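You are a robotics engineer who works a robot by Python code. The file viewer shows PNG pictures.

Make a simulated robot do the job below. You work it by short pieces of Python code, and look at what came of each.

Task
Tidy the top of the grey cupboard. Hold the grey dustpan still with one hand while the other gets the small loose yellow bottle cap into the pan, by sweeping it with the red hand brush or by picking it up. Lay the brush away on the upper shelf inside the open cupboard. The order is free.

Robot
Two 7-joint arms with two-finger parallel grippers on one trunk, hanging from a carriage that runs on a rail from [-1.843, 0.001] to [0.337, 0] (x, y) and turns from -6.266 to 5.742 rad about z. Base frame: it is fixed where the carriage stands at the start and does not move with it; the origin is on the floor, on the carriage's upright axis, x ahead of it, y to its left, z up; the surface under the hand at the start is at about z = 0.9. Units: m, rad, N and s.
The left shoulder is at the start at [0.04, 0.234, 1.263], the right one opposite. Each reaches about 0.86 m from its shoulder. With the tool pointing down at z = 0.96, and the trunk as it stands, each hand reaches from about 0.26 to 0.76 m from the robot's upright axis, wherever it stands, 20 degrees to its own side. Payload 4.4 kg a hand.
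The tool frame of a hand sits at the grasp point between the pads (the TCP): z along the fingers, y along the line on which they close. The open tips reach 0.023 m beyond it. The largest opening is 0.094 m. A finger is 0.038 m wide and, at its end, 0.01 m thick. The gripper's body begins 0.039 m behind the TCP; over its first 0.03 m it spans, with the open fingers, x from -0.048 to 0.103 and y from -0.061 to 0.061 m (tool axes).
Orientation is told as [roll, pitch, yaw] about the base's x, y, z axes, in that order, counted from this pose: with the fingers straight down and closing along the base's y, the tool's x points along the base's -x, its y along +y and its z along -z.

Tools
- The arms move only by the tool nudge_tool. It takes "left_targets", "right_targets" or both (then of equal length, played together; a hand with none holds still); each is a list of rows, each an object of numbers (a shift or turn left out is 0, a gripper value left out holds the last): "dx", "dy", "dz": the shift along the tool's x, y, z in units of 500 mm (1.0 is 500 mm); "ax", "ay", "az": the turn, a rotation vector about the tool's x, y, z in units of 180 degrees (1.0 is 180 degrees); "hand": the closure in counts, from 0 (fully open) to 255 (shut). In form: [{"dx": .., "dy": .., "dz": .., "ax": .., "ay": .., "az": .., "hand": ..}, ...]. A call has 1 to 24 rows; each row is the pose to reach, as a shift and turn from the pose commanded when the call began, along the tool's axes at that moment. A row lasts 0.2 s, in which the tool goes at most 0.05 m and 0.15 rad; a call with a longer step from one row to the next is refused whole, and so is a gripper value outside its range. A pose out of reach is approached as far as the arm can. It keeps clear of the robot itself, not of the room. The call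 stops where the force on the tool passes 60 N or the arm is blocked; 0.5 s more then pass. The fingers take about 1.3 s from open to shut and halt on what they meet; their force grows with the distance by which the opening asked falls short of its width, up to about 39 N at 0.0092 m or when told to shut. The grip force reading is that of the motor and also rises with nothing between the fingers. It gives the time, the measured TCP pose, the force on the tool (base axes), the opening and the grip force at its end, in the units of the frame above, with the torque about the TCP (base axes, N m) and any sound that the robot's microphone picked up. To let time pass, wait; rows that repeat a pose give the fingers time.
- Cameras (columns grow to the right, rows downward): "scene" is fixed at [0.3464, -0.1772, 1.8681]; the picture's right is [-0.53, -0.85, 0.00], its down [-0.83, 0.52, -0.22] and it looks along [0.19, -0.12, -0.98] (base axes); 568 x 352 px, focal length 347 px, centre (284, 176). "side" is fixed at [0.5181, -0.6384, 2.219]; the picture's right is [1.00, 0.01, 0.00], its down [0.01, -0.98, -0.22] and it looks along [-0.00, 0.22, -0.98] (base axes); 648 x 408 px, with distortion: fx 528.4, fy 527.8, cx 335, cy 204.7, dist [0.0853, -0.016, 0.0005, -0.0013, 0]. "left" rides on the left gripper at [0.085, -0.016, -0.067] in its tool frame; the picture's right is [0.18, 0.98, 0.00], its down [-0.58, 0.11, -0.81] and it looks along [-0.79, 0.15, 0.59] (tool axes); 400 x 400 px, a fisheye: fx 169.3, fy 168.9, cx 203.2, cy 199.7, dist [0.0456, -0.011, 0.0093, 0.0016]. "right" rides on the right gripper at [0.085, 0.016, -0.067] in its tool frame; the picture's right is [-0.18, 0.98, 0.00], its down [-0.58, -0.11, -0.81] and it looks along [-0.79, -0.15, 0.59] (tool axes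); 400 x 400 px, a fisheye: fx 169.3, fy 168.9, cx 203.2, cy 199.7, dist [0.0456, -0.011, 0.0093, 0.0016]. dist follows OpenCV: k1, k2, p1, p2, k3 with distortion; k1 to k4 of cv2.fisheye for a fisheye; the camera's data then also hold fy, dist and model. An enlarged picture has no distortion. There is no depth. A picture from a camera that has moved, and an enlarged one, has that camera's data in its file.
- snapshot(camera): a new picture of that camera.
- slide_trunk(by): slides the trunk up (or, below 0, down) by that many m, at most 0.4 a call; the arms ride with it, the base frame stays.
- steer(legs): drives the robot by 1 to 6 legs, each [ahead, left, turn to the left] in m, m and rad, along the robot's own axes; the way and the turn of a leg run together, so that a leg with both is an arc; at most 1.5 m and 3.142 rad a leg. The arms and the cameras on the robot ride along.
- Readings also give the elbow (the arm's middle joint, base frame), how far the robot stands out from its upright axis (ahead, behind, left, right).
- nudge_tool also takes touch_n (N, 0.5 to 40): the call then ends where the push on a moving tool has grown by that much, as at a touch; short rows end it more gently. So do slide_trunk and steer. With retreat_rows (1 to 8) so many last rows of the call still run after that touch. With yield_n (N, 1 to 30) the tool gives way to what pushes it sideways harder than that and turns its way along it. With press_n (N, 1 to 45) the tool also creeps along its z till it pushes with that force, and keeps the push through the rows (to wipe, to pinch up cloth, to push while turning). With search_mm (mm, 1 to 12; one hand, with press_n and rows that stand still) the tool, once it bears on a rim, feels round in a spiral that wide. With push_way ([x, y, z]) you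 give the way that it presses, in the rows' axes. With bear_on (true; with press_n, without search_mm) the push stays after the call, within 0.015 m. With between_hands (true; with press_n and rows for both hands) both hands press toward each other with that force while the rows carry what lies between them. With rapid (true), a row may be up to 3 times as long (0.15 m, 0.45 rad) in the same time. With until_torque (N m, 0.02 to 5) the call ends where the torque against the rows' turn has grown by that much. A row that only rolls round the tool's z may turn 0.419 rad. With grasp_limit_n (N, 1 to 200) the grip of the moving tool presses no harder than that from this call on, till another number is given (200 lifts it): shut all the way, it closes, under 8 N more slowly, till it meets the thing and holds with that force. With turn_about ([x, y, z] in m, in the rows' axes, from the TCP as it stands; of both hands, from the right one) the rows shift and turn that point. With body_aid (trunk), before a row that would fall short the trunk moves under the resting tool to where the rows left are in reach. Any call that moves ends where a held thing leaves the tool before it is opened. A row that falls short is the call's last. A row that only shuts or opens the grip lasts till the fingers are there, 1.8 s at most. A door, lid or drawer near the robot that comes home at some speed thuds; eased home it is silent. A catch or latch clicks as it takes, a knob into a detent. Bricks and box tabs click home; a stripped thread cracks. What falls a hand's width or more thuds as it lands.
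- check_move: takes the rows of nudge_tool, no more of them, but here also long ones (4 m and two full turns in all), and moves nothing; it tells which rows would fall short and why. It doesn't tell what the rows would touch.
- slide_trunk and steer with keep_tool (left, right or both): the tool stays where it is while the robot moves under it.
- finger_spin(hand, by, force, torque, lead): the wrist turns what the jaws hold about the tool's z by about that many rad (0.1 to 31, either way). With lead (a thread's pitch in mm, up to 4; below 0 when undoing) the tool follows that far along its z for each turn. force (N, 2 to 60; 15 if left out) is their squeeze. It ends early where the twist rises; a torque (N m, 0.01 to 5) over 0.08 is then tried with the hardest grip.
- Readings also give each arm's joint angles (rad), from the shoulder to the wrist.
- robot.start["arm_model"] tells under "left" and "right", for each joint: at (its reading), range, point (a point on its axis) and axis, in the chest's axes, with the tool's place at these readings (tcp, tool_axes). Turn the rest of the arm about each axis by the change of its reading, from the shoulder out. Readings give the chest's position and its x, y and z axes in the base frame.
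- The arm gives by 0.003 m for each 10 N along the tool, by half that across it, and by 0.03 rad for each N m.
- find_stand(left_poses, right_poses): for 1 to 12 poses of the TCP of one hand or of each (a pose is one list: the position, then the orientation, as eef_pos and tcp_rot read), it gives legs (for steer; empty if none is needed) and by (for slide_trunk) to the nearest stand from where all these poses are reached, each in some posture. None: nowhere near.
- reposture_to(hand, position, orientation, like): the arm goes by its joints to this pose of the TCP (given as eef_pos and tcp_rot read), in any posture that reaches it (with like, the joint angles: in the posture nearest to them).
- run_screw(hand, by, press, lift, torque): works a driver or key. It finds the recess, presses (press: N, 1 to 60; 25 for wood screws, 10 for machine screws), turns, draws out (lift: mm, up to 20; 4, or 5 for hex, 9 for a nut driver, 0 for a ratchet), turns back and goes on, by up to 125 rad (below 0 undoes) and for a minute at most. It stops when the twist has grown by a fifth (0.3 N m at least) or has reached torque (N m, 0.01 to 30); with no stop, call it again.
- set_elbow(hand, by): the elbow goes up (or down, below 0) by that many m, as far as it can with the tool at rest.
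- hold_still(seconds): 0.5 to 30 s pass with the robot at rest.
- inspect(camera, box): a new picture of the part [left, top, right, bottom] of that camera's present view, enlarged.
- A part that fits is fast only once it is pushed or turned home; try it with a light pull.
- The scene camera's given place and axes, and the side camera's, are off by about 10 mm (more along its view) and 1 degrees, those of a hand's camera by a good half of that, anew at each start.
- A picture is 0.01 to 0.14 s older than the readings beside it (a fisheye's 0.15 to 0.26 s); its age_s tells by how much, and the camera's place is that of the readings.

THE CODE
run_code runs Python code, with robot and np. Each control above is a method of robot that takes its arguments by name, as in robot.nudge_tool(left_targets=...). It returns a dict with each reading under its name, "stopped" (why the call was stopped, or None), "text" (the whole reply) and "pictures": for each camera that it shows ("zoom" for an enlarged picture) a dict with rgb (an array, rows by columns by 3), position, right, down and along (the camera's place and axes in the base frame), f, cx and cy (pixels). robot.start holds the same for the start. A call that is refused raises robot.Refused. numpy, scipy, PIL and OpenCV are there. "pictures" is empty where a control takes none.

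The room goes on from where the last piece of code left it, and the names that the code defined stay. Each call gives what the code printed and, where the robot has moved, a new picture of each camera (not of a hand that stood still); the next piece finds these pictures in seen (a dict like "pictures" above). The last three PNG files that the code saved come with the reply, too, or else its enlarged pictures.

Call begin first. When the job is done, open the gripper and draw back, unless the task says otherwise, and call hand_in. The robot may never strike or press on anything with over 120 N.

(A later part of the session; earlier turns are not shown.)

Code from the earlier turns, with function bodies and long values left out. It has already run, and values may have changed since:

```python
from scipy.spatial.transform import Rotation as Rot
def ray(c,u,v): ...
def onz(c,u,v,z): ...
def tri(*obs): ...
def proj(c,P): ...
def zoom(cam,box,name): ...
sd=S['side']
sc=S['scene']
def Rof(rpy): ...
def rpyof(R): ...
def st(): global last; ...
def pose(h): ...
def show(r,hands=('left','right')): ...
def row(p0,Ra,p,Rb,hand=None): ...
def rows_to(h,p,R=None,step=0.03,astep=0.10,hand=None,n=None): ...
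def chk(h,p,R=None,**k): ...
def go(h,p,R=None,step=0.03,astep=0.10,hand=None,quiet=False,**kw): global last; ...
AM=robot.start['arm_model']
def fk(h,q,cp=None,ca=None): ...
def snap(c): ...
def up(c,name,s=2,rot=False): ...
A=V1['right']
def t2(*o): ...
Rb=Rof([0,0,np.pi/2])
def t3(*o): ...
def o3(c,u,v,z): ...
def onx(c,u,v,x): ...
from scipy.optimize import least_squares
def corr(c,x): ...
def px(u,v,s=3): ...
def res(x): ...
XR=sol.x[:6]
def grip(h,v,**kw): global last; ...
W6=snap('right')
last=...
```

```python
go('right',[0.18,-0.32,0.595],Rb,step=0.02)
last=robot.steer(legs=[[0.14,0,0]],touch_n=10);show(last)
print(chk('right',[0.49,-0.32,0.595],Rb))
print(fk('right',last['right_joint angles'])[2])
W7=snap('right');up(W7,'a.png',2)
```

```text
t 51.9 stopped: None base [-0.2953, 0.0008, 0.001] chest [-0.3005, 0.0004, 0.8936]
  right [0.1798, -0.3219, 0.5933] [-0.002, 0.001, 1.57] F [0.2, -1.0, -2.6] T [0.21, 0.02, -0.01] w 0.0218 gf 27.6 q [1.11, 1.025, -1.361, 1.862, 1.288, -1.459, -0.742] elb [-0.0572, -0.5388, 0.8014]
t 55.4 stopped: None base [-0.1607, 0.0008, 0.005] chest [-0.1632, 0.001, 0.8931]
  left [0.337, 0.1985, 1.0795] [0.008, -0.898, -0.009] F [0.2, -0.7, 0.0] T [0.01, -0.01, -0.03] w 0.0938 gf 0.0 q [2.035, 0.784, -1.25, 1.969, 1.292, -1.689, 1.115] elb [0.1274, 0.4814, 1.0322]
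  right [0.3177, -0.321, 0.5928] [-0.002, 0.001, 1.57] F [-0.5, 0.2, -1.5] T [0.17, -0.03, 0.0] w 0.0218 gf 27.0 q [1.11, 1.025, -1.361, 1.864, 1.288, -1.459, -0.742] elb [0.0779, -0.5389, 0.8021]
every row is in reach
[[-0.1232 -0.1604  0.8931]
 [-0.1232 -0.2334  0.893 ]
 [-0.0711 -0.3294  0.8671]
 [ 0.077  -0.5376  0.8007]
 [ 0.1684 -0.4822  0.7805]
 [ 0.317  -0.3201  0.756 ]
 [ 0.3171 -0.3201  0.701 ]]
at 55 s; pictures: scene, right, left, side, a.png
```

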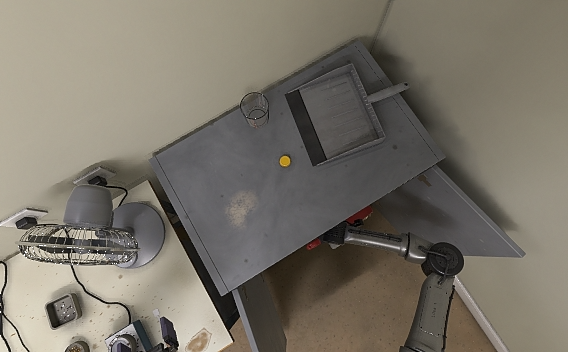

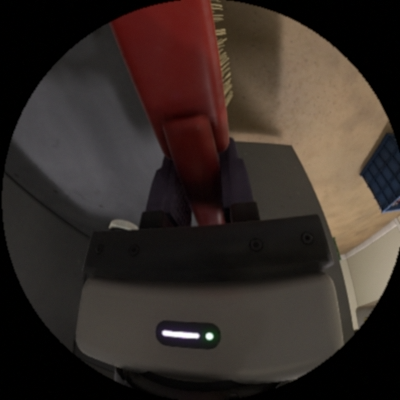

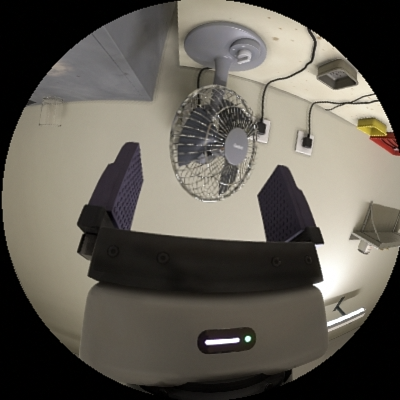

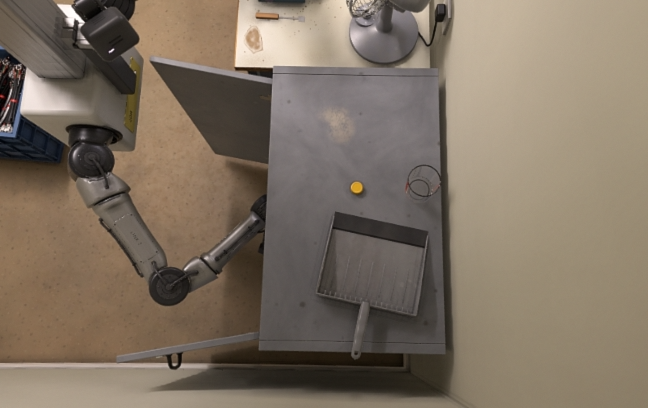

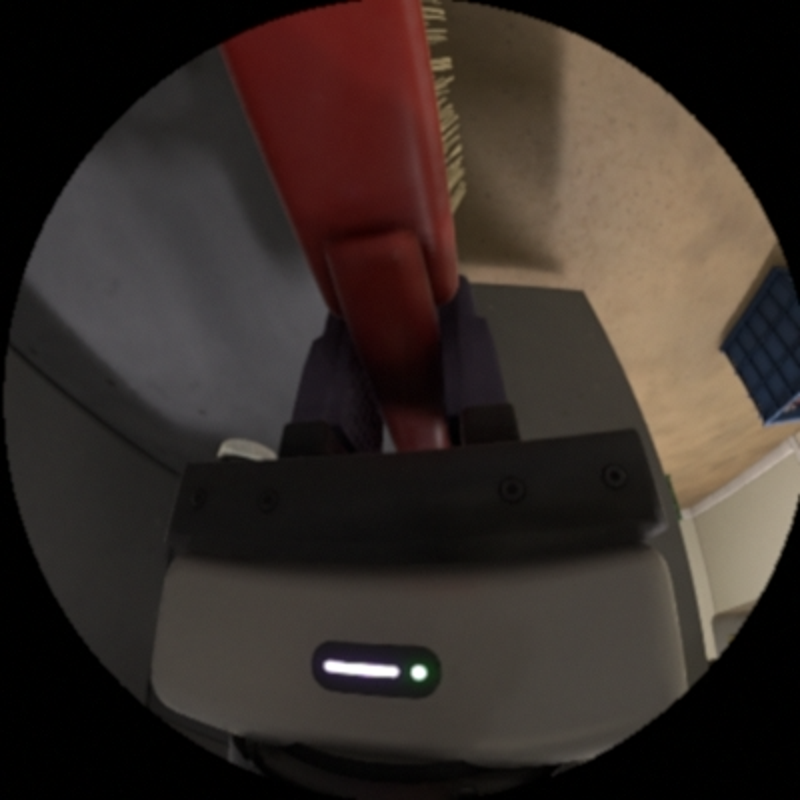

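```python
go('right',[0.41,-0.32,0.59],Rb,step=0.015,touch_n=6)
print(fk('right',last['right_joint angles'])[2][3:6])
if not last['stopped']:
    go('right',[0.495,-0.32,0.585],Rb,step=0.015,touch_n=6)
    print(fk('right',last['right_joint angles'])[2][3:6])
W8=snap('right');up(W8,'a.png',2)
```

```text
t 59.6 stopped: None base [-0.1606, 0.0008, 0.005] chest [-0.162, 0.0007, 0.8917]
  right [0.4105, -0.3195, 0.5904] [-0.002, 0.001, 1.57] F [-0.4, 0.4, -1.9] T [0.15, -0.01, 0.01] w 0.0218 gf 27.4 q [1.164, 0.827, -1.339, 1.491, 1.304, -1.478, -0.927] elb [0.1326, -0.4901, 0.7907]
[[ 0.1342 -0.4887  0.7891]
 [ 0.2346 -0.4509  0.7711]
 [ 0.4107 -0.3186  0.7504]]
t 63.4 stopped: None base [-0.1605, 0.0008, 0.005] chest [-0.1618, 0.0008, 0.8917]
  right [0.4954, -0.3196, 0.5854] [-0.002, 0.001, 1.57] F [0.9, 0.5, -3.0] T [0.2, -0.01, 0.0] w 0.0218 gf 27.6 q [1.223, 0.604, -1.321, 1.038, 1.3, -1.466, -1.157] elb [0.1865, -0.4214, 0.7889]
[[ 0.1866 -0.4214  0.788 ]
 [ 0.2929 -0.4079  0.7689]
 [ 0.4945 -0.3197  0.746 ]]
at 63 s; pictures: scene, right, side, a.png
```

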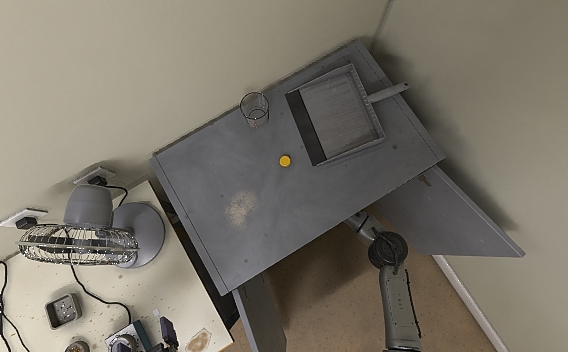

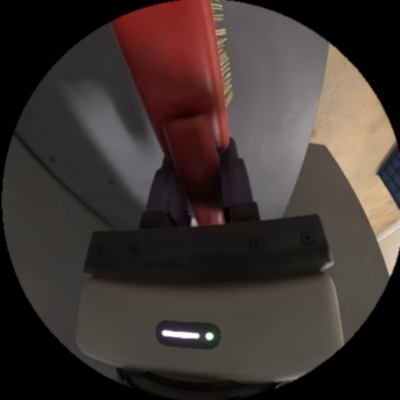

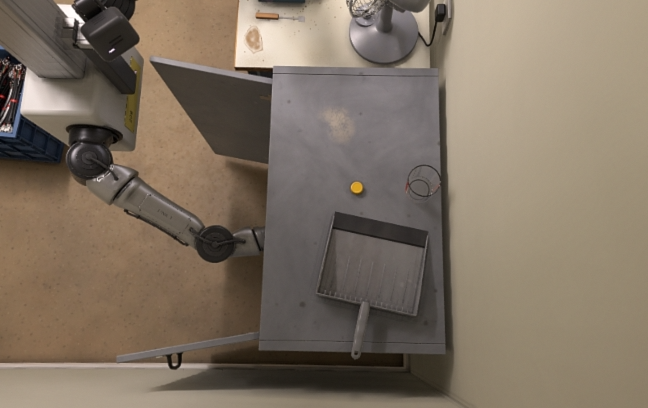

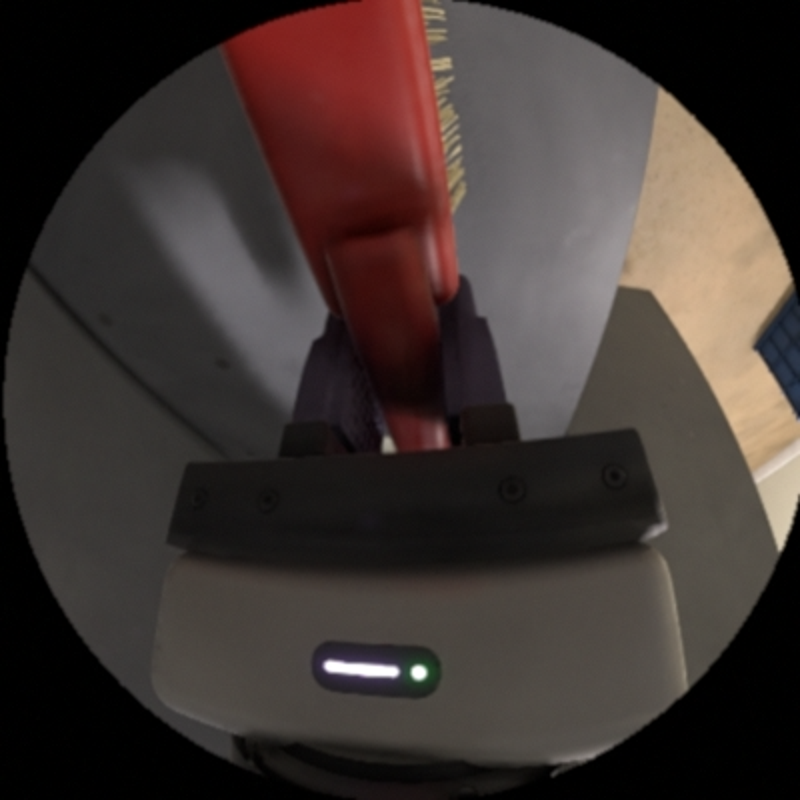

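```python
go('right',[0.495,-0.32,0.562],Rb,step=0.004,touch_n=2.5)
if not last['stopped']:
    go('right',[0.495,-0.32,0.532],Rb,step=0.0015,touch_n=2.0)
print(last['text'][:300])
last=robot.hold_still(seconds=1);show(last,('right',))
W9=snap('right');up(W9,'a.png',2)
```

```text
t 65.2 stopped: None base [-0.1606, 0.0008, 0.005] chest [-0.1628, -0.0001, 0.8922]
  right [0.4934, -0.3191, 0.5617] [0.003, 0.006, 1.571] F [0.0, 0.5, -1.2] T [0.2, 0.02, 0.0] w 0.0218 gf 27.4 q [1.208, 0.586, -1.354, 0.995, 1.311, -1.421, -1.175] elb [0.1895, -0.416, 0.7802]
t 68.9 stopped: stopped in row 16 (right hand): the force on the tool changed by as much as was asked; the commanded pose now lies on the row's line, as far along as the tool got base [-0.1606, 0.0008, 0.005] chest [-0.1627, -0.0001, 0.8922]
  right [0.4965, -0.3211, 0.5416] [0.001, -0.002, 1.572] F [0.3, -0.6, -1.8] T [0.21, 0.02, 0.01] w 0.0218 gf 28.1 q [1.182, 0.564, -1.351, 0.944, 1.302, -1.389, -1.201] elb [0.1891, -0.4067, 0.7745]
time: 68.9
left_eef_pos: [0.3371, 0.1995, 1.0803]
left_tcp_rot: [0.007, -0.897, -0.009]
left_force: [0.1, -0.7, 0.1]
left_torque: [0.0, 0.03, -0.01]
left_gripper_width: 0.0938
left_gripper_force: 0.1
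left_joint angles: [2.035, 0.782, -1.25, 1.969, 1.293, -1.691, 1.114]
left_elbow: [0.1316, 0.4789, 1
t 69.9 stopped: None base [-0.1606, 0.0008, 0.005] chest [-0.1628, -0.0001, 0.8922]
  right [0.4968, -0.3211, 0.5417] [0.001, -0.002, 1.572] F [-0.7, 0.1, -1.5] T [0.11, -0.04, -0.01] w 0.0218 gf 27.9 q [1.182, 0.562, -1.351, 0.942, 1.304, -1.389, -1.203] elb [0.1922, -0.4084, 0.7744]
at 70 s; pictures: scene, right, side, a.png
```

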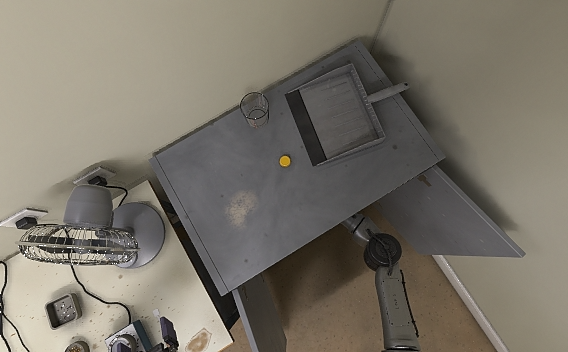

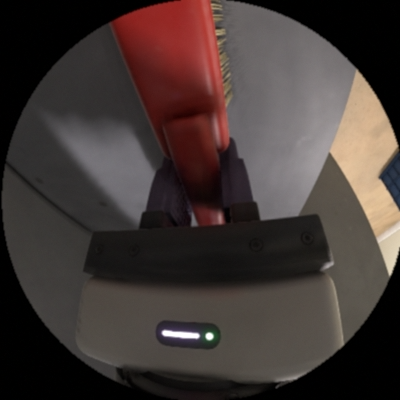

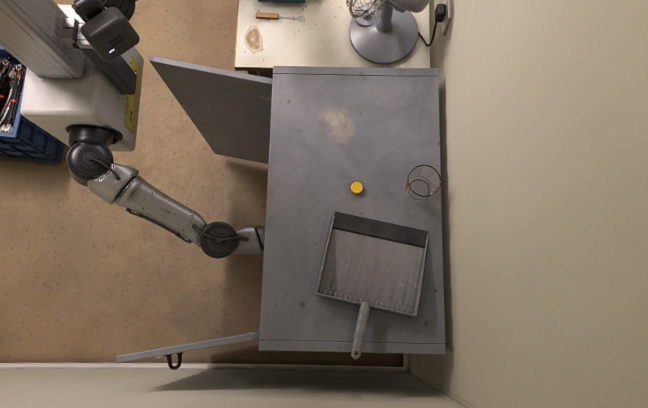

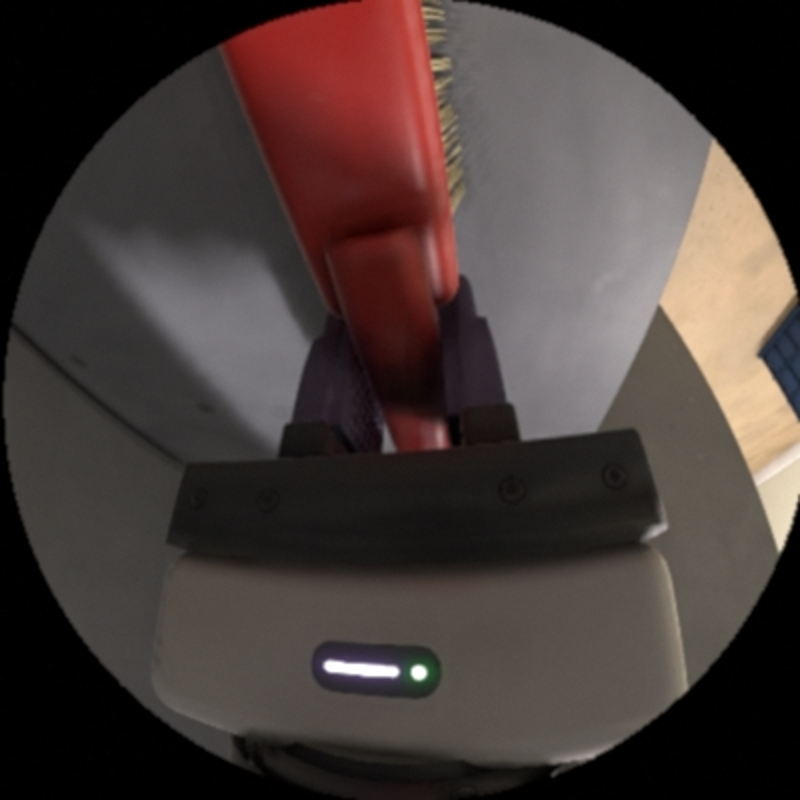

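```python
last=robot.nudge_tool(right_targets=[dict(dz=0.0005/0.5),dict(dz=0.001/0.5)])
last=robot.hold_still(seconds=1);show(last,('right',))
```

```text
t 71.4 stopped: None base [-0.1606, 0.0008, 0.005] chest [-0.1625, -0.0002, 0.8922]
  right [0.4968, -0.321, 0.5415] [0.001, -0.001, 1.572] F [-0.4, -0.4, -0.5] T [-0.03, -0.01, -0.03] w 0.0218 gf 27.9 q [1.182, 0.562, -1.351, 0.944, 1.302, -1.388, -1.201] elb [0.1879, -0.407, 0.7732]
at 71 s; pictures: scene, side
```

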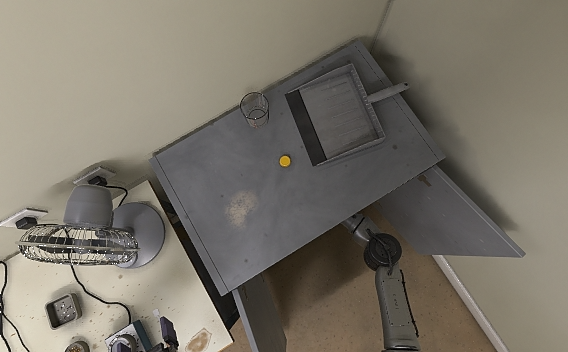

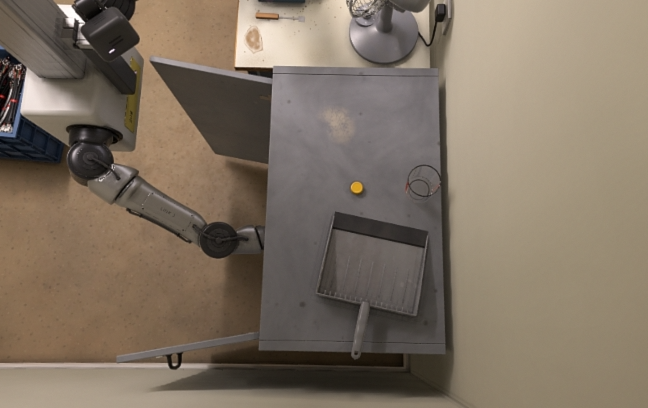

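```python
last=robot.nudge_tool(right_targets=[dict(hand=v) for v in (200,190,180,165,140,100,70)]);show(last,('right',))
st()
p,_=pose('right')
go('right',[p[0],p[1],0.598],Rb,step=0.008,touch_n=5)
W10=snap('right');up(W10,'a.png',2)
```

```text
t 74.4 stopped: None base [-0.1606, 0.0008, 0.005] chest [-0.1626, -0.0002, 0.8922]
  right [0.4958, -0.3212, 0.5419] [0.0, -0.008, 1.57] F [0.0, 0.1, 0.6] T [0.0, -0.03, 0.01] w 0.0678 gf 0.1 q [1.176, 0.565, -1.346, 0.946, 1.304, -1.381, -1.203] elb [0.1874, -0.4085, 0.7721]
t 77.6 stopped: None base [-0.1606, 0.0008, 0.005] chest [-0.1625, -0.0003, 0.8922]
  right [0.4963, -0.322, 0.5965] [0.004, 0.0, 1.571] F [0.1, -0.4, 0.5] T [0.0, -0.01, 0.02] w 0.0678 gf 0.0 q [1.243, 0.609, -1.321, 1.044, 1.312, -1.487, -1.159] elb [0.188, -0.4239, 0.795]
at 78 s; pictures: scene, right, side, a.png
```

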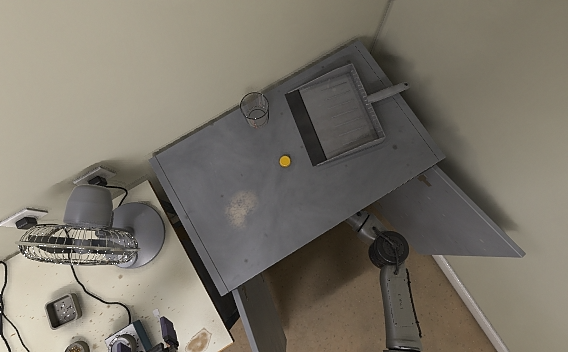

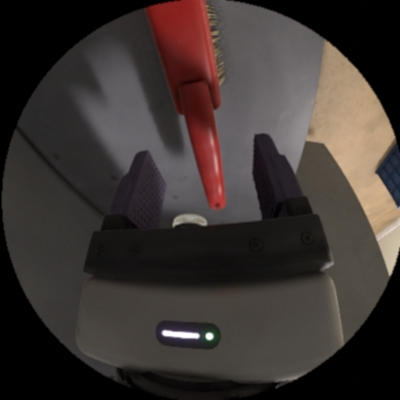

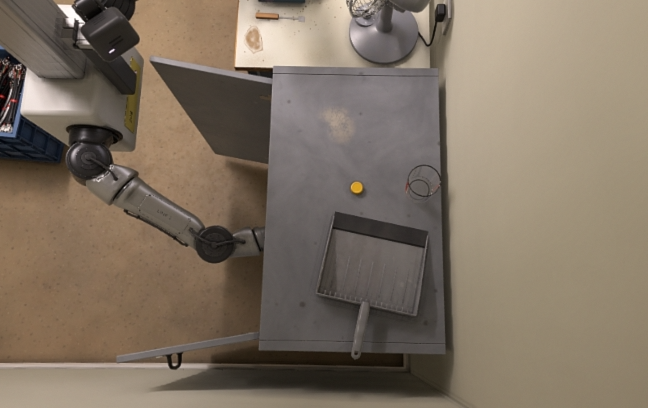

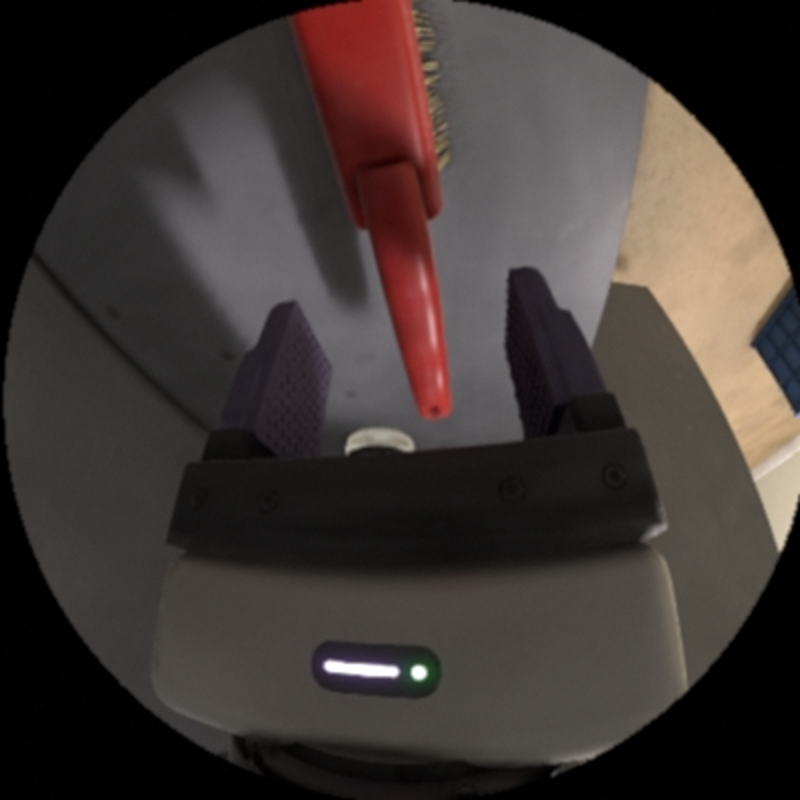

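```python
go('right',[0.496,-0.321,0.602],Rb,step=0.005,touch_n=5,quiet=True)
go('right',[0.41,-0.32,0.602],Rb,step=0.015,touch_n=5)
if not last['stopped']:
    go('right',[0.32,-0.32,0.60],Rb,step=0.015,touch_n=6)
if not last['stopped']:
    last=robot.steer(legs=[[-0.14,0,0]]);show(last)
    go('right',[0.18,-0.34,0.72],Rof([0,0,0]),hand=0)
    st();W11=snap('right');up(W11,'a.png',2,True)
```

```text
t 82.4 stopped: None base [-0.1606, 0.0008, 0.005] chest [-0.1627, -0.0003, 0.8923]
  right [0.4103, -0.3213, 0.602] [-0.001, 0.0, 1.572] F [0.2, 0.1, 0.1] T [-0.03, -0.02, -0.03] w 0.0678 gf 0.0 q [1.178, 0.838, -1.33, 1.506, 1.316, -1.499, -0.925] elb [0.1305, -0.4949, 0.7951]
t 86.5 stopped: None base [-0.1606, 0.0008, 0.005] chest [-0.1626, -0.0003, 0.8923]
  right [0.3196, -0.3197, 0.6012] [0.001, 0.0, 1.57] F [-0.2, 0.3, -1.1] T [0.03, 0.0, -0.01] w 0.0678 gf 0.1 q [1.094, 1.019, -1.321, 1.864, 1.29, -1.489, -0.745] elb [0.0763, -0.5383, 0.797]
t 88.5 stopped: None base [-0.3007, -0.0007, 0.003] chest [-0.3022, -0.0001, 0.8929]
  left [0.1975, 0.1992, 1.08] [0.007, -0.897, -0.009] F [0.3, 0.4, -0.6] T [-0.05, 0.03, 0.03] w 0.0938 gf 0.0 q [2.035, 0.782, -1.25, 1.969, 1.293, -1.691, 1.114] elb [-0.0118, 0.4778, 1.0326]
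  right [0.1801, -0.3195, 0.5996] [-0.001, 0.0, 1.57] F [0.1, -0.5, -1.2] T [-0.01, -0.02, -0.02] w 0.0678 gf 0.0 q [1.094, 1.019, -1.321, 1.864, 1.29, -1.489, -0.745] elb [-0.0605, -0.536, 0.7965]
t 92.0 stopped: None base [-0.3009, -0.0007, 0.003] chest [-0.3024, -0.0006, 0.8917]
  right [0.1804, -0.341, 0.7197] [-0.002, 0.004, -0.003] F [-0.4, 1.2, -0.5] T [-0.03, 0.0, 0.03] w 0.0938 gf 0.0 q [1.211, 1.07, -1.136, 1.916, 1.45, -1.74, 0.803] elb [-0.0652, -0.5489, 0.8332]
at 93 s; pictures: scene, right, left, side, a.png
```

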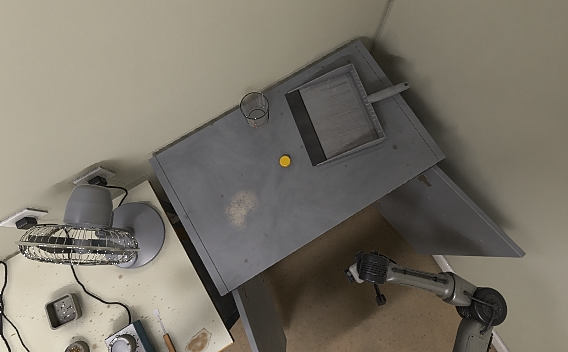

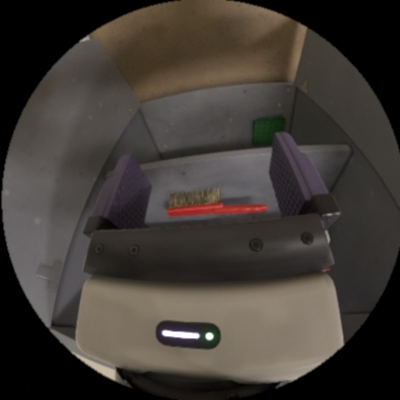

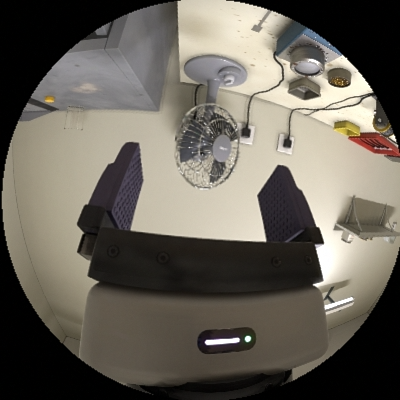

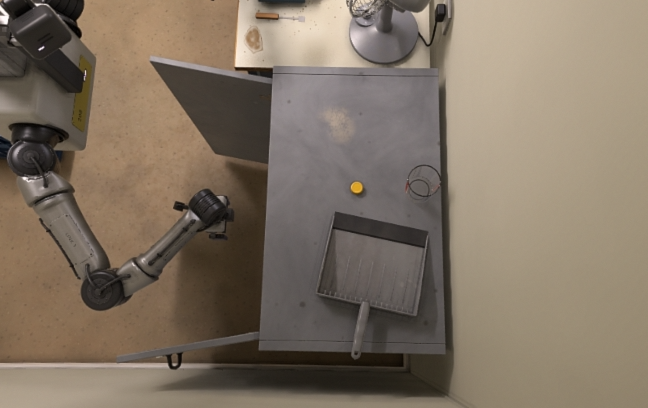

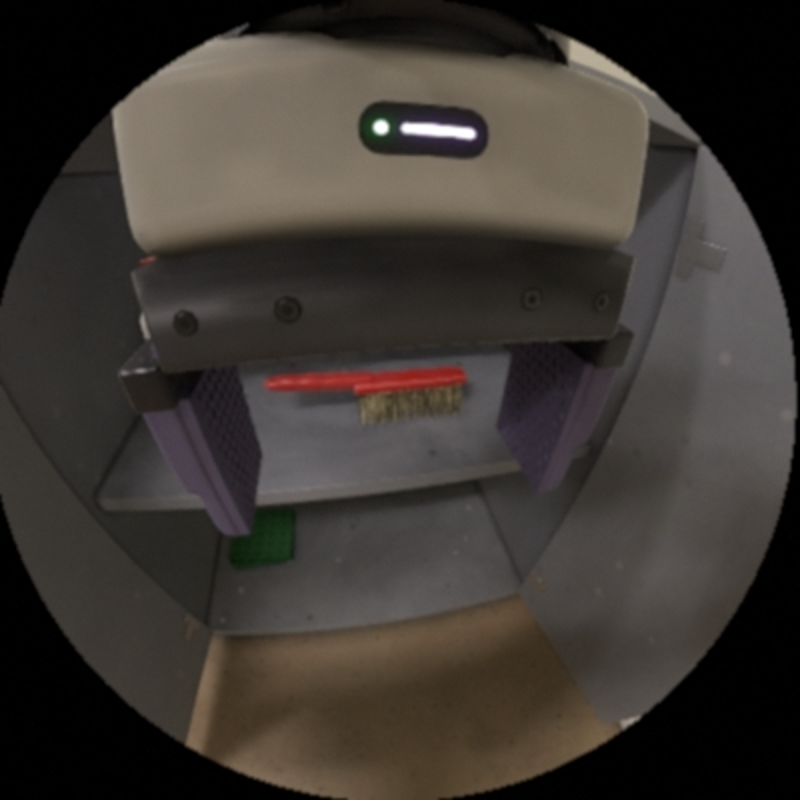

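```python
LF1=snap('left')
last=robot.slide_trunk(by=0.2)
LF2=snap('left')
last=robot.slide_trunk(by=0.19);show(last)
up(LF1,'a.png',3);up(LF2,'b.png',3)
hp=[0.575,-0.64,0.96,0,0,np.pi/2-0.19]
print(robot.find_stand(left_poses=[[0.565,-0.29,0.925,0,0,-0.8],[0.58,-0.475,0.93,0,0,-0.8],[0.58,-0.475,1.0,0,0,-0.8]],right_poses=[hp,[0.575,-0.64,1.05,0,0,np.pi/2-0.19]])['text'])
```

```text
t 98.4 stopped: None base [-0.3009, -0.0007, 0.003] chest [-0.3015, 0.0003, 1.2814]
  left [0.1975, 0.1994, 1.4703] [0.007, -0.897, -0.009] F [0.5, -0.8, 0.4] T [0.0, 0.05, -0.01] w 0.0938 gf 0.0 q [2.037, 0.782, -1.25, 1.967, 1.293, -1.691, 1.114] elb [-0.0086, 0.478, 1.4209]
  right [0.18, -0.3395, 1.1094] [-0.002, 0.004, -0.001] F [0.0, 0.0, 0.7] T [0.02, -0.02, -0.02] w 0.0938 gf 0.0 q [1.222, 1.072, -1.15, 1.915, 1.454, -1.735, 0.799] elb [-0.0686, -0.5477, 1.2257]
legs: [[0.6358, -0.0004, 0.0], [0.0, 0.0, -1.047]]
by: -0.1
at 98 s; pictures: scene, right, left, side, a.png, b.png
```

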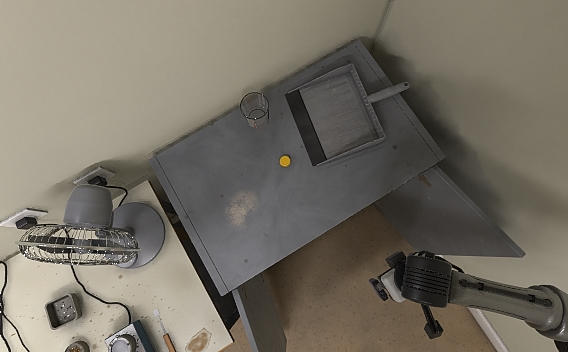

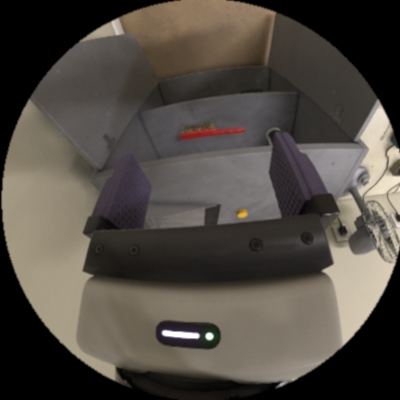

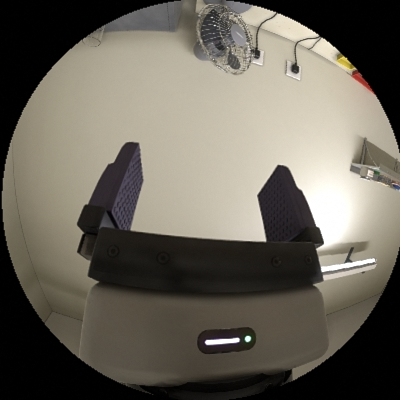

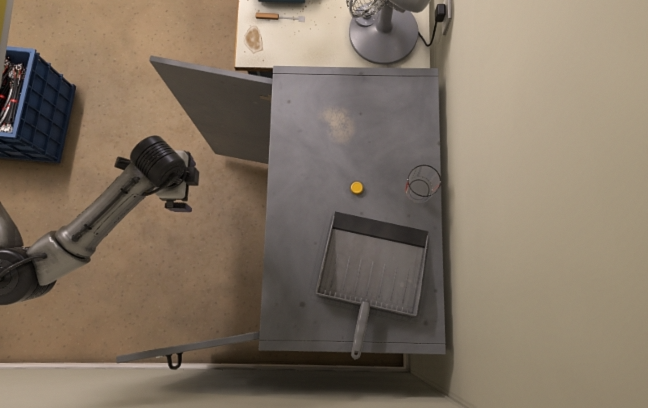

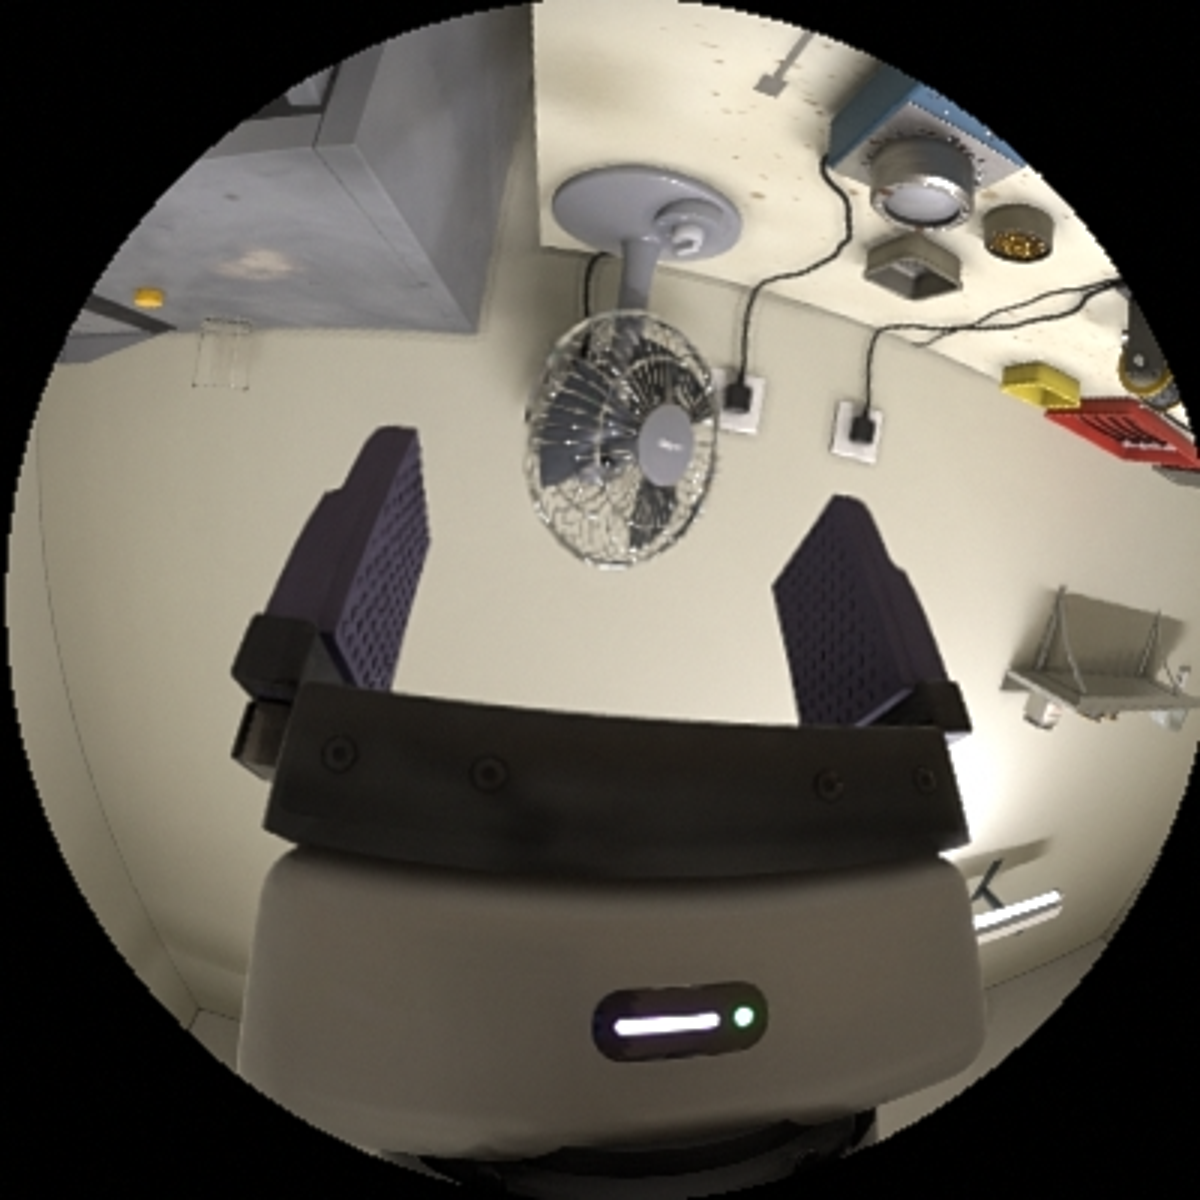

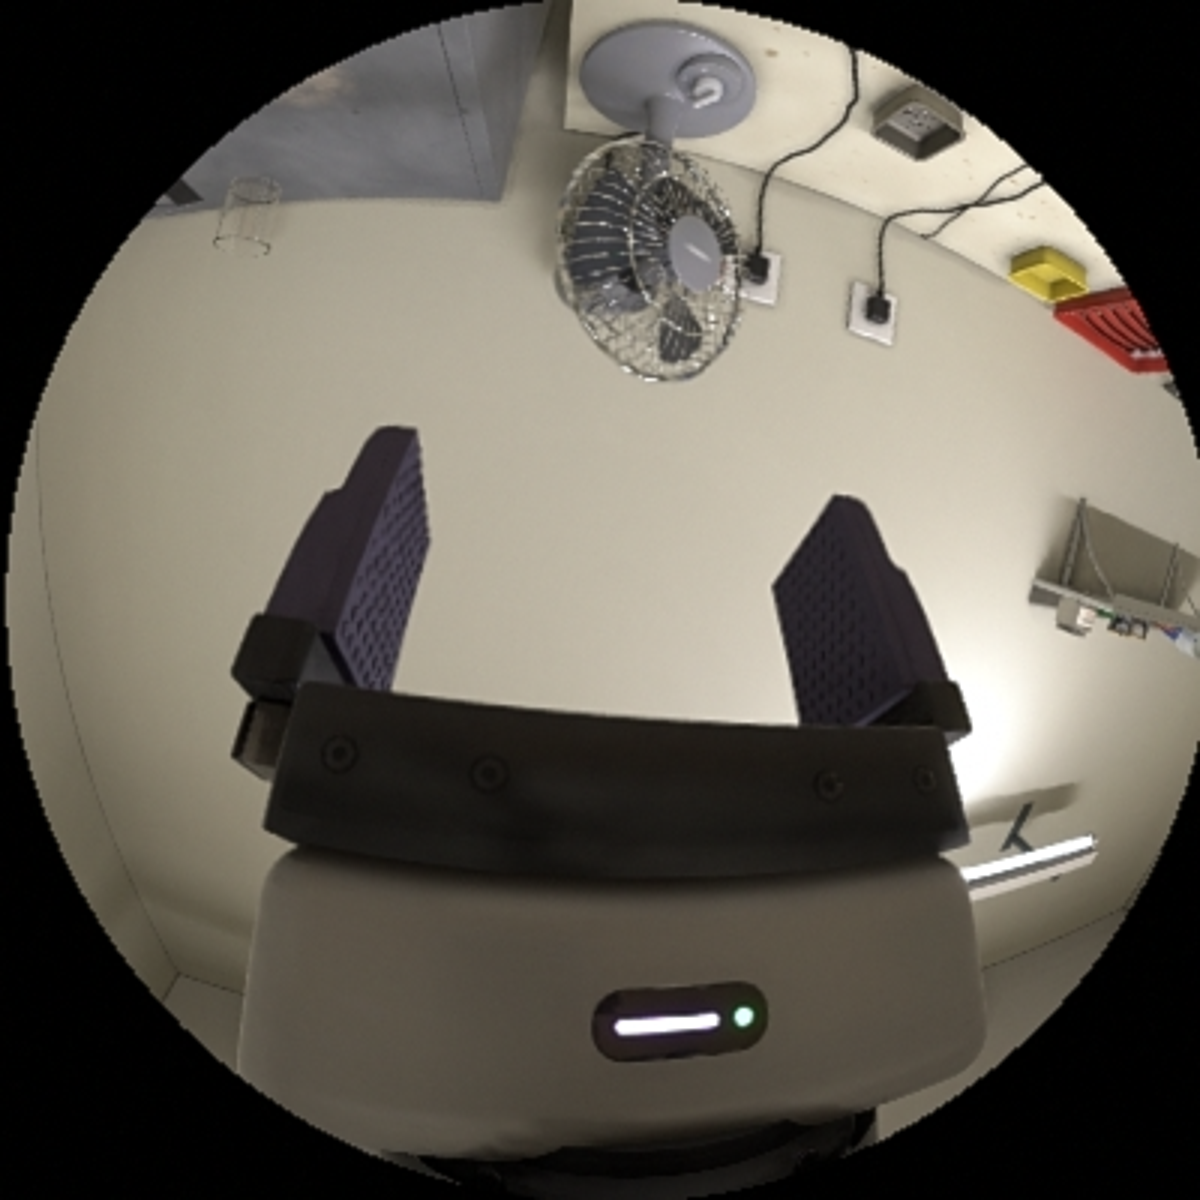

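```python
print('fan top',t3((LF1,610,569),(LF2,668,381)))
print('fan hub',t3((LF1,668,445),(LF2,697,253)))
print('socket',t3((LF1,877,464),(LF2,892,347)))
print('glass rim',t3((LF1,220,386),(LF2,241,245)))
print('cupboard BL',t3((LF1,478,333),(LF2,500,201)))
for u,v in [(20,245),(137,245),(68,190),(110,190),(88,186)]: print(onz(sc,u,v,1.03))
def chest(x,hd,z): return np.array([x,0,z]),Rot.from_euler('z',hd).as_matrix()
def ik(h,p,R,cp,ca,q0,elz=None):
    lo,hi=np.array(AM[h]['range']).T
    def f(q):
        pp,RR,pts=fk(h,q,cp,ca)
        r=list((pp-p)*100)+list(Rot.from_matrix(RR.T@R).as_rotvec()*20)
        if elz is not None:r.append((pts[3][2]-elz)*2)
        else: r+=list((q-q0)*0.05)
        return r
    s=least_squares(f,np.clip(q0,lo+.051,hi-.051),bounds=(lo+.05,hi-.05),max_nfev=60)
    pp,RR,pts=fk(h,s.x,cp,ca)
    return s.x,np.linalg.norm(pp-p),pts
qL=np.array([1.3,0.3,-1.3,1.5,1.3,-1.6,1.0]);qR=np.array([1.2,0.6,-1.3,1.0,1.3,-1.5,-1.1])
for x,hd,z in [(0.22,-0.7,1.28),(0.25,-0.7,1.28),(0.25,-0.8,1.28),(0.28,-0.7,1.3),(0.28,-0.8,1.3),(0.3,-0.9,1.3),(0.33,-0.7,1.32)]:
    cp,ca=chest(x,hd,z);print('stand',x,hd,z,'Lsh',cp+ca@[0.04,0.234,0])
    for nm,p in [('cap',[0.565,-0.29,0.925]),('rel',[0.575,-0.47,0.93])]:
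        q,e,pts=ik('left',np.array(p),Rof([0,0,-1.2]),cp,ca,qL,elz=z-0.08);print('  ',nm,np.round(q,2),round(e,4),pts[3])
    q,e,pts=ik('right',np.array([0.575,-0.64,0.96]),Rof([0,0,np.pi/2-.19]),cp,ca,qR,elz=z-0.09);print('   han',np.round(q,2),round(e,4),pts[3])
```

```text
fan top (array([0.598 , 0.2709, 1.1588]), [0.0152, 0.0152])
fan hub (array([0.5858, 0.2938, 1.0234]), [0.0006, 0.0006])
socket (array([0.8202, 0.6984, 0.9686]), [0.0016, 0.0016])
glass rim (array([ 0.7428, -0.2965,  0.9831]), [0.0006, 0.0006])
cupboard BL (array([0.8029, 0.0569, 0.8879]), [0.0016, 0.0016])
[0.6978 0.3414 1.03  ]
[0.5504 0.1063 1.03  ]
[0.7593 0.19   1.03  ]
[0.7045 0.1026 1.03  ]
[0.7424 0.1442 1.03  ]
stand 0.22 -0.7 1.28 Lsh [0.4013 0.1532 1.28  ]
   cap [ 1.38  0.26 -1.89  1.7   1.33 -1.24  1.01] 0.0 [ 0.7218 -0.0262  1.2   ]
   rel [ 1.37 -0.25 -1.92  0.76  1.66 -1.22  0.52] 0.0 [ 0.5899 -0.1617  1.2   ]
   han [ 1.31  0.43 -1.51  0.85  1.42 -1.37 -1.66] 0.0 [ 0.2771 -0.5237  1.19  ]
stand 0.25 -0.7 1.28 Lsh [0.4313 0.1532 1.28  ]
   cap [ 1.38  0.22 -1.9   1.74  1.31 -1.24  1.09] 0.0 [ 0.7434 -0.0403  1.2   ]
   rel [ 1.37 -0.26 -1.91  0.82  1.63 -1.23  0.61] 0.0 [ 0.6159 -0.1641  1.2   ]
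   han [ 1.29  0.54 -1.51  1.02  1.41 -1.38 -1.6 ] 0.0 [ 0.2708 -0.5414  1.19  ]
stand 0.25 -0.8 1.28 Lsh [0.4457 0.1343 1.28  ]
   cap [ 1.38  0.33 -1.9   1.82  1.28 -1.24  1.16] 0.0 [ 0.761  -0.0539  1.2   ]
   rel [ 1.38 -0.1  -1.87  0.99  1.56 -1.23  0.72] 0.0 [ 0.6501 -0.1706  1.2   ]
   han [ 1.32  0.36 -1.53  0.84  1.43 -1.37 -1.69] 0.0 [ 0.2811 -0.514   1.19  ]
stand 0.28 -0.7 1.3 Lsh [0.4613 0.1532 1.3   ]
   cap [ 1.39  0.15 -1.98  1.73  1.3  -1.18  1.18] 0.0 [ 0.7585 -0.0624  1.22  ]
   rel [ 1.38 -0.32 -2.03  0.82  1.71 -1.15  0.65] 0.0 [ 0.628  -0.1738  1.22  ]
   han [ 1.29  0.62 -1.59  1.12  1.44 -1.31 -1.57] 0.0 [ 0.2727 -0.5518  1.21  ]
stand 0.28 -0.8 1.3 Lsh [0.4757 0.1343 1.3   ]
   cap [ 1.39  0.25 -1.98  1.81  1.27 -1.18  1.25] 0.0 [ 0.7754 -0.0779  1.22  ]
   rel [ 1.38 -0.16 -1.97  0.98  1.62 -1.16  0.77] 0.0 [ 0.6621 -0.182   1.22  ]
   han [ 1.32  0.45 -1.62  0.96  1.47 -1.31 -1.64] 0.0 [ 0.2806 -0.5285  1.21  ]
stand 0.3 -0.9 1.3 Lsh [0.5082 0.1141 1.3   ]
   cap [ 1.38  0.32 -2.    1.9   1.23 -1.18  1.38] 0.0 [ 0.8012 -0.1072  1.22  ]
   rel [ 1.38 -0.03 -1.94  1.14  1.55 -1.17  0.91] 0.0 [ 0.7024 -0.1974  1.22  ]
   han [ 1.33  0.33 -1.65  0.89  1.49 -1.31 -1.7 ] 0.0 [ 0.2877 -0.5111  1.21  ]
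stand 0.33 -0.7 1.32 Lsh [0.5113 0.1532 1.32  ]
   cap [ 1.4   0.02 -2.07  1.73  1.29 -1.11  1.31] 0.0 [ 0.7801 -0.097   1.24  ]
   rel [ 1.25 -0.35 -1.87  0.82  1.47 -1.23  0.74] 0.0001 [ 0.656  -0.1733  1.2034]
   han [ 1.27  0.75 -1.64  1.27  1.43 -1.25 -1.53] 0.0 [ 0.276  -0.5637  1.23  ]
at 98 s; pictures: none, as the robot has not moved
```

```python
Ac=corr(A,XR)
for u,v in [(303,20),(317,70),(290,20),(304,72)]: print('floor junction',onz(Ac,*px(u,v,2),0.0),onz(Ac,*px(u,v,2),0.08))
for u,v in [(37,450),(48,615),(130,897)]: print('corner',onx(LF1,u,v,0.818))
for u,v in [(38,450),(50,620),(125,880)]: print('corner',onx(LF2,u,v,0.818))
print(onz(sd,200,363,0),onz(sd,400,367,0),onz(sc,466,305,0),onz(sc,432,256,0))
last=robot.steer(legs=[[0,0,-0.7]]);show(last)
```

```text
floor junction [-0.213  -0.7613  0.    ] [-0.1988 -0.7442  0.08  ]
floor junction [-0.0366 -0.7643  0.    ] [-0.0331 -0.747   0.08  ]
floor junction [-0.2272 -0.8006  0.    ] [-0.2121 -0.7811  0.08  ]
floor junction [-0.0435 -0.8078  0.    ] [-0.0396 -0.7878  0.08  ]
corner [ 0.818  -0.8109  1.0763]
corner [ 0.818  -0.8199  1.3995]
corner [ 0.818  -0.8437  2.1786]
corner [ 0.818  -0.8091  1.281 ]
corner [ 0.818  -0.8181  1.6152]
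corner [ 0.818  -0.8356  2.3211]
[-0.0174 -0.8017  0.    ] [ 0.78   -0.8108  0.    ] [-0.3585 -0.83    0.    ] [-0.0725 -0.8319  0.    ]
t 100.8 stopped: None base [-0.3022, -0.0009, -0.707] chest [-0.3013, 0.0004, 1.2814]
  left [0.208, -0.1714, 1.4705] [0.007, -0.897, -0.712] F [-0.9, -0.3, 0.0] T [-0.04, 0.01, -0.02] w 0.0938 gf 0.0 q [2.037, 0.782, -1.25, 1.965, 1.293, -1.691, 1.112] elb [0.2289, 0.1755, 1.4216]
  right [-0.1543, -0.5718, 1.1091] [0.001, 0.004, -0.703] F [-0.2, 0.5, -0.2] T [0.0, -0.01, 0.01] w 0.0938 gf 0.0 q [1.22, 1.072, -1.148, 1.916, 1.454, -1.733, 0.799] elb [-0.476, -0.5722, 1.2225]
at 101 s; pictures: scene, right, left, side
```

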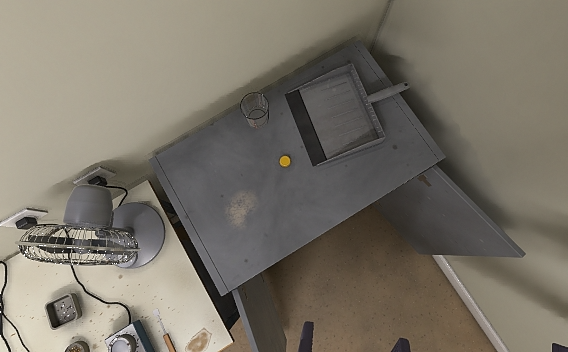

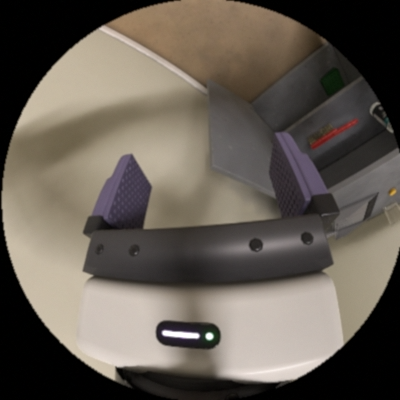

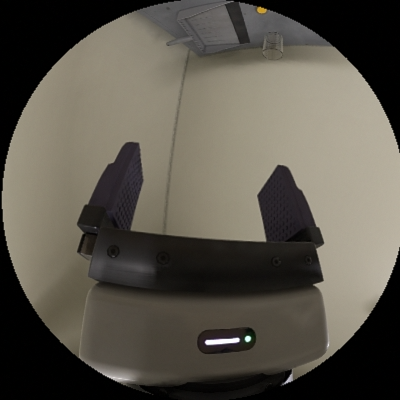

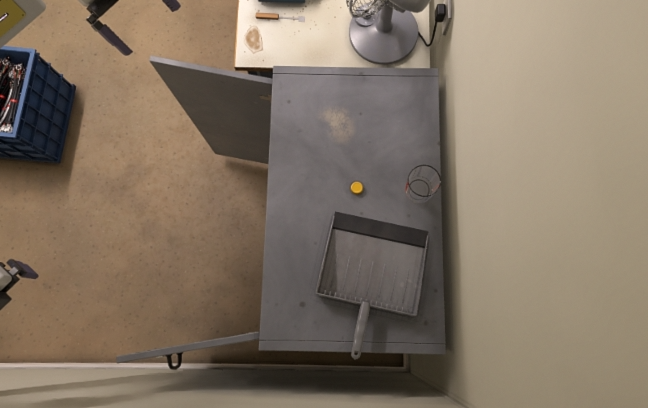

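```python
OFF=np.array([-0.51,0,0])
RL=Rof([0,0,-np.pi/2]);RH=Rof([0,0,np.pi/2-0.19])
print(chk('right',np.array([0.53,-0.60,1.10])+OFF,RH))
go('right',np.array([0.53,-0.60,1.10])+OFF,RH,astep=0.12)
print(chk('left',np.array([0.565,-0.30,1.06])+OFF,RL))
go('left',np.array([0.565,-0.30,1.06])+OFF,RL)
print('elbows at the stand',np.array(last['left_elbow'])-OFF,np.array(last['right_elbow'])-OFF)
```

```text
every row is in reach
t 104.9 stopped: None base [-0.3023, -0.0008, -0.707] chest [-0.3031, 0.001, 1.2811]
  right [0.0192, -0.6006, 1.0999] [0.004, 0.006, 1.383] F [0.4, 0.9, 0.4] T [-0.05, 0.04, 0.02] w 0.0938 gf 0.0 q [1.379, 0.609, -1.283, 1.307, 1.367, -1.702, -1.422] elb [-0.3026, -0.5576, 1.2281]
every row is in reach
t 108.6 stopped: None base [-0.3023, -0.0008, -0.707] chest [-0.3035, 0.0003, 1.2783]
  left [0.0547, -0.299, 1.0595] [0.001, 0.002, -1.573] F [-0.2, -0.2, -0.1] T [0.0, 0.03, -0.01] w 0.0938 gf 0.0 q [1.466, 0.319, -1.607, 1.785, 1.461, -1.525, 0.6] elb [0.2141, -0.0149, 1.2397]
elbows at the stand [ 0.7241 -0.0149  1.2397] [ 0.2061 -0.5568  1.2295]
at 109 s; pictures: scene, right, left, side
```

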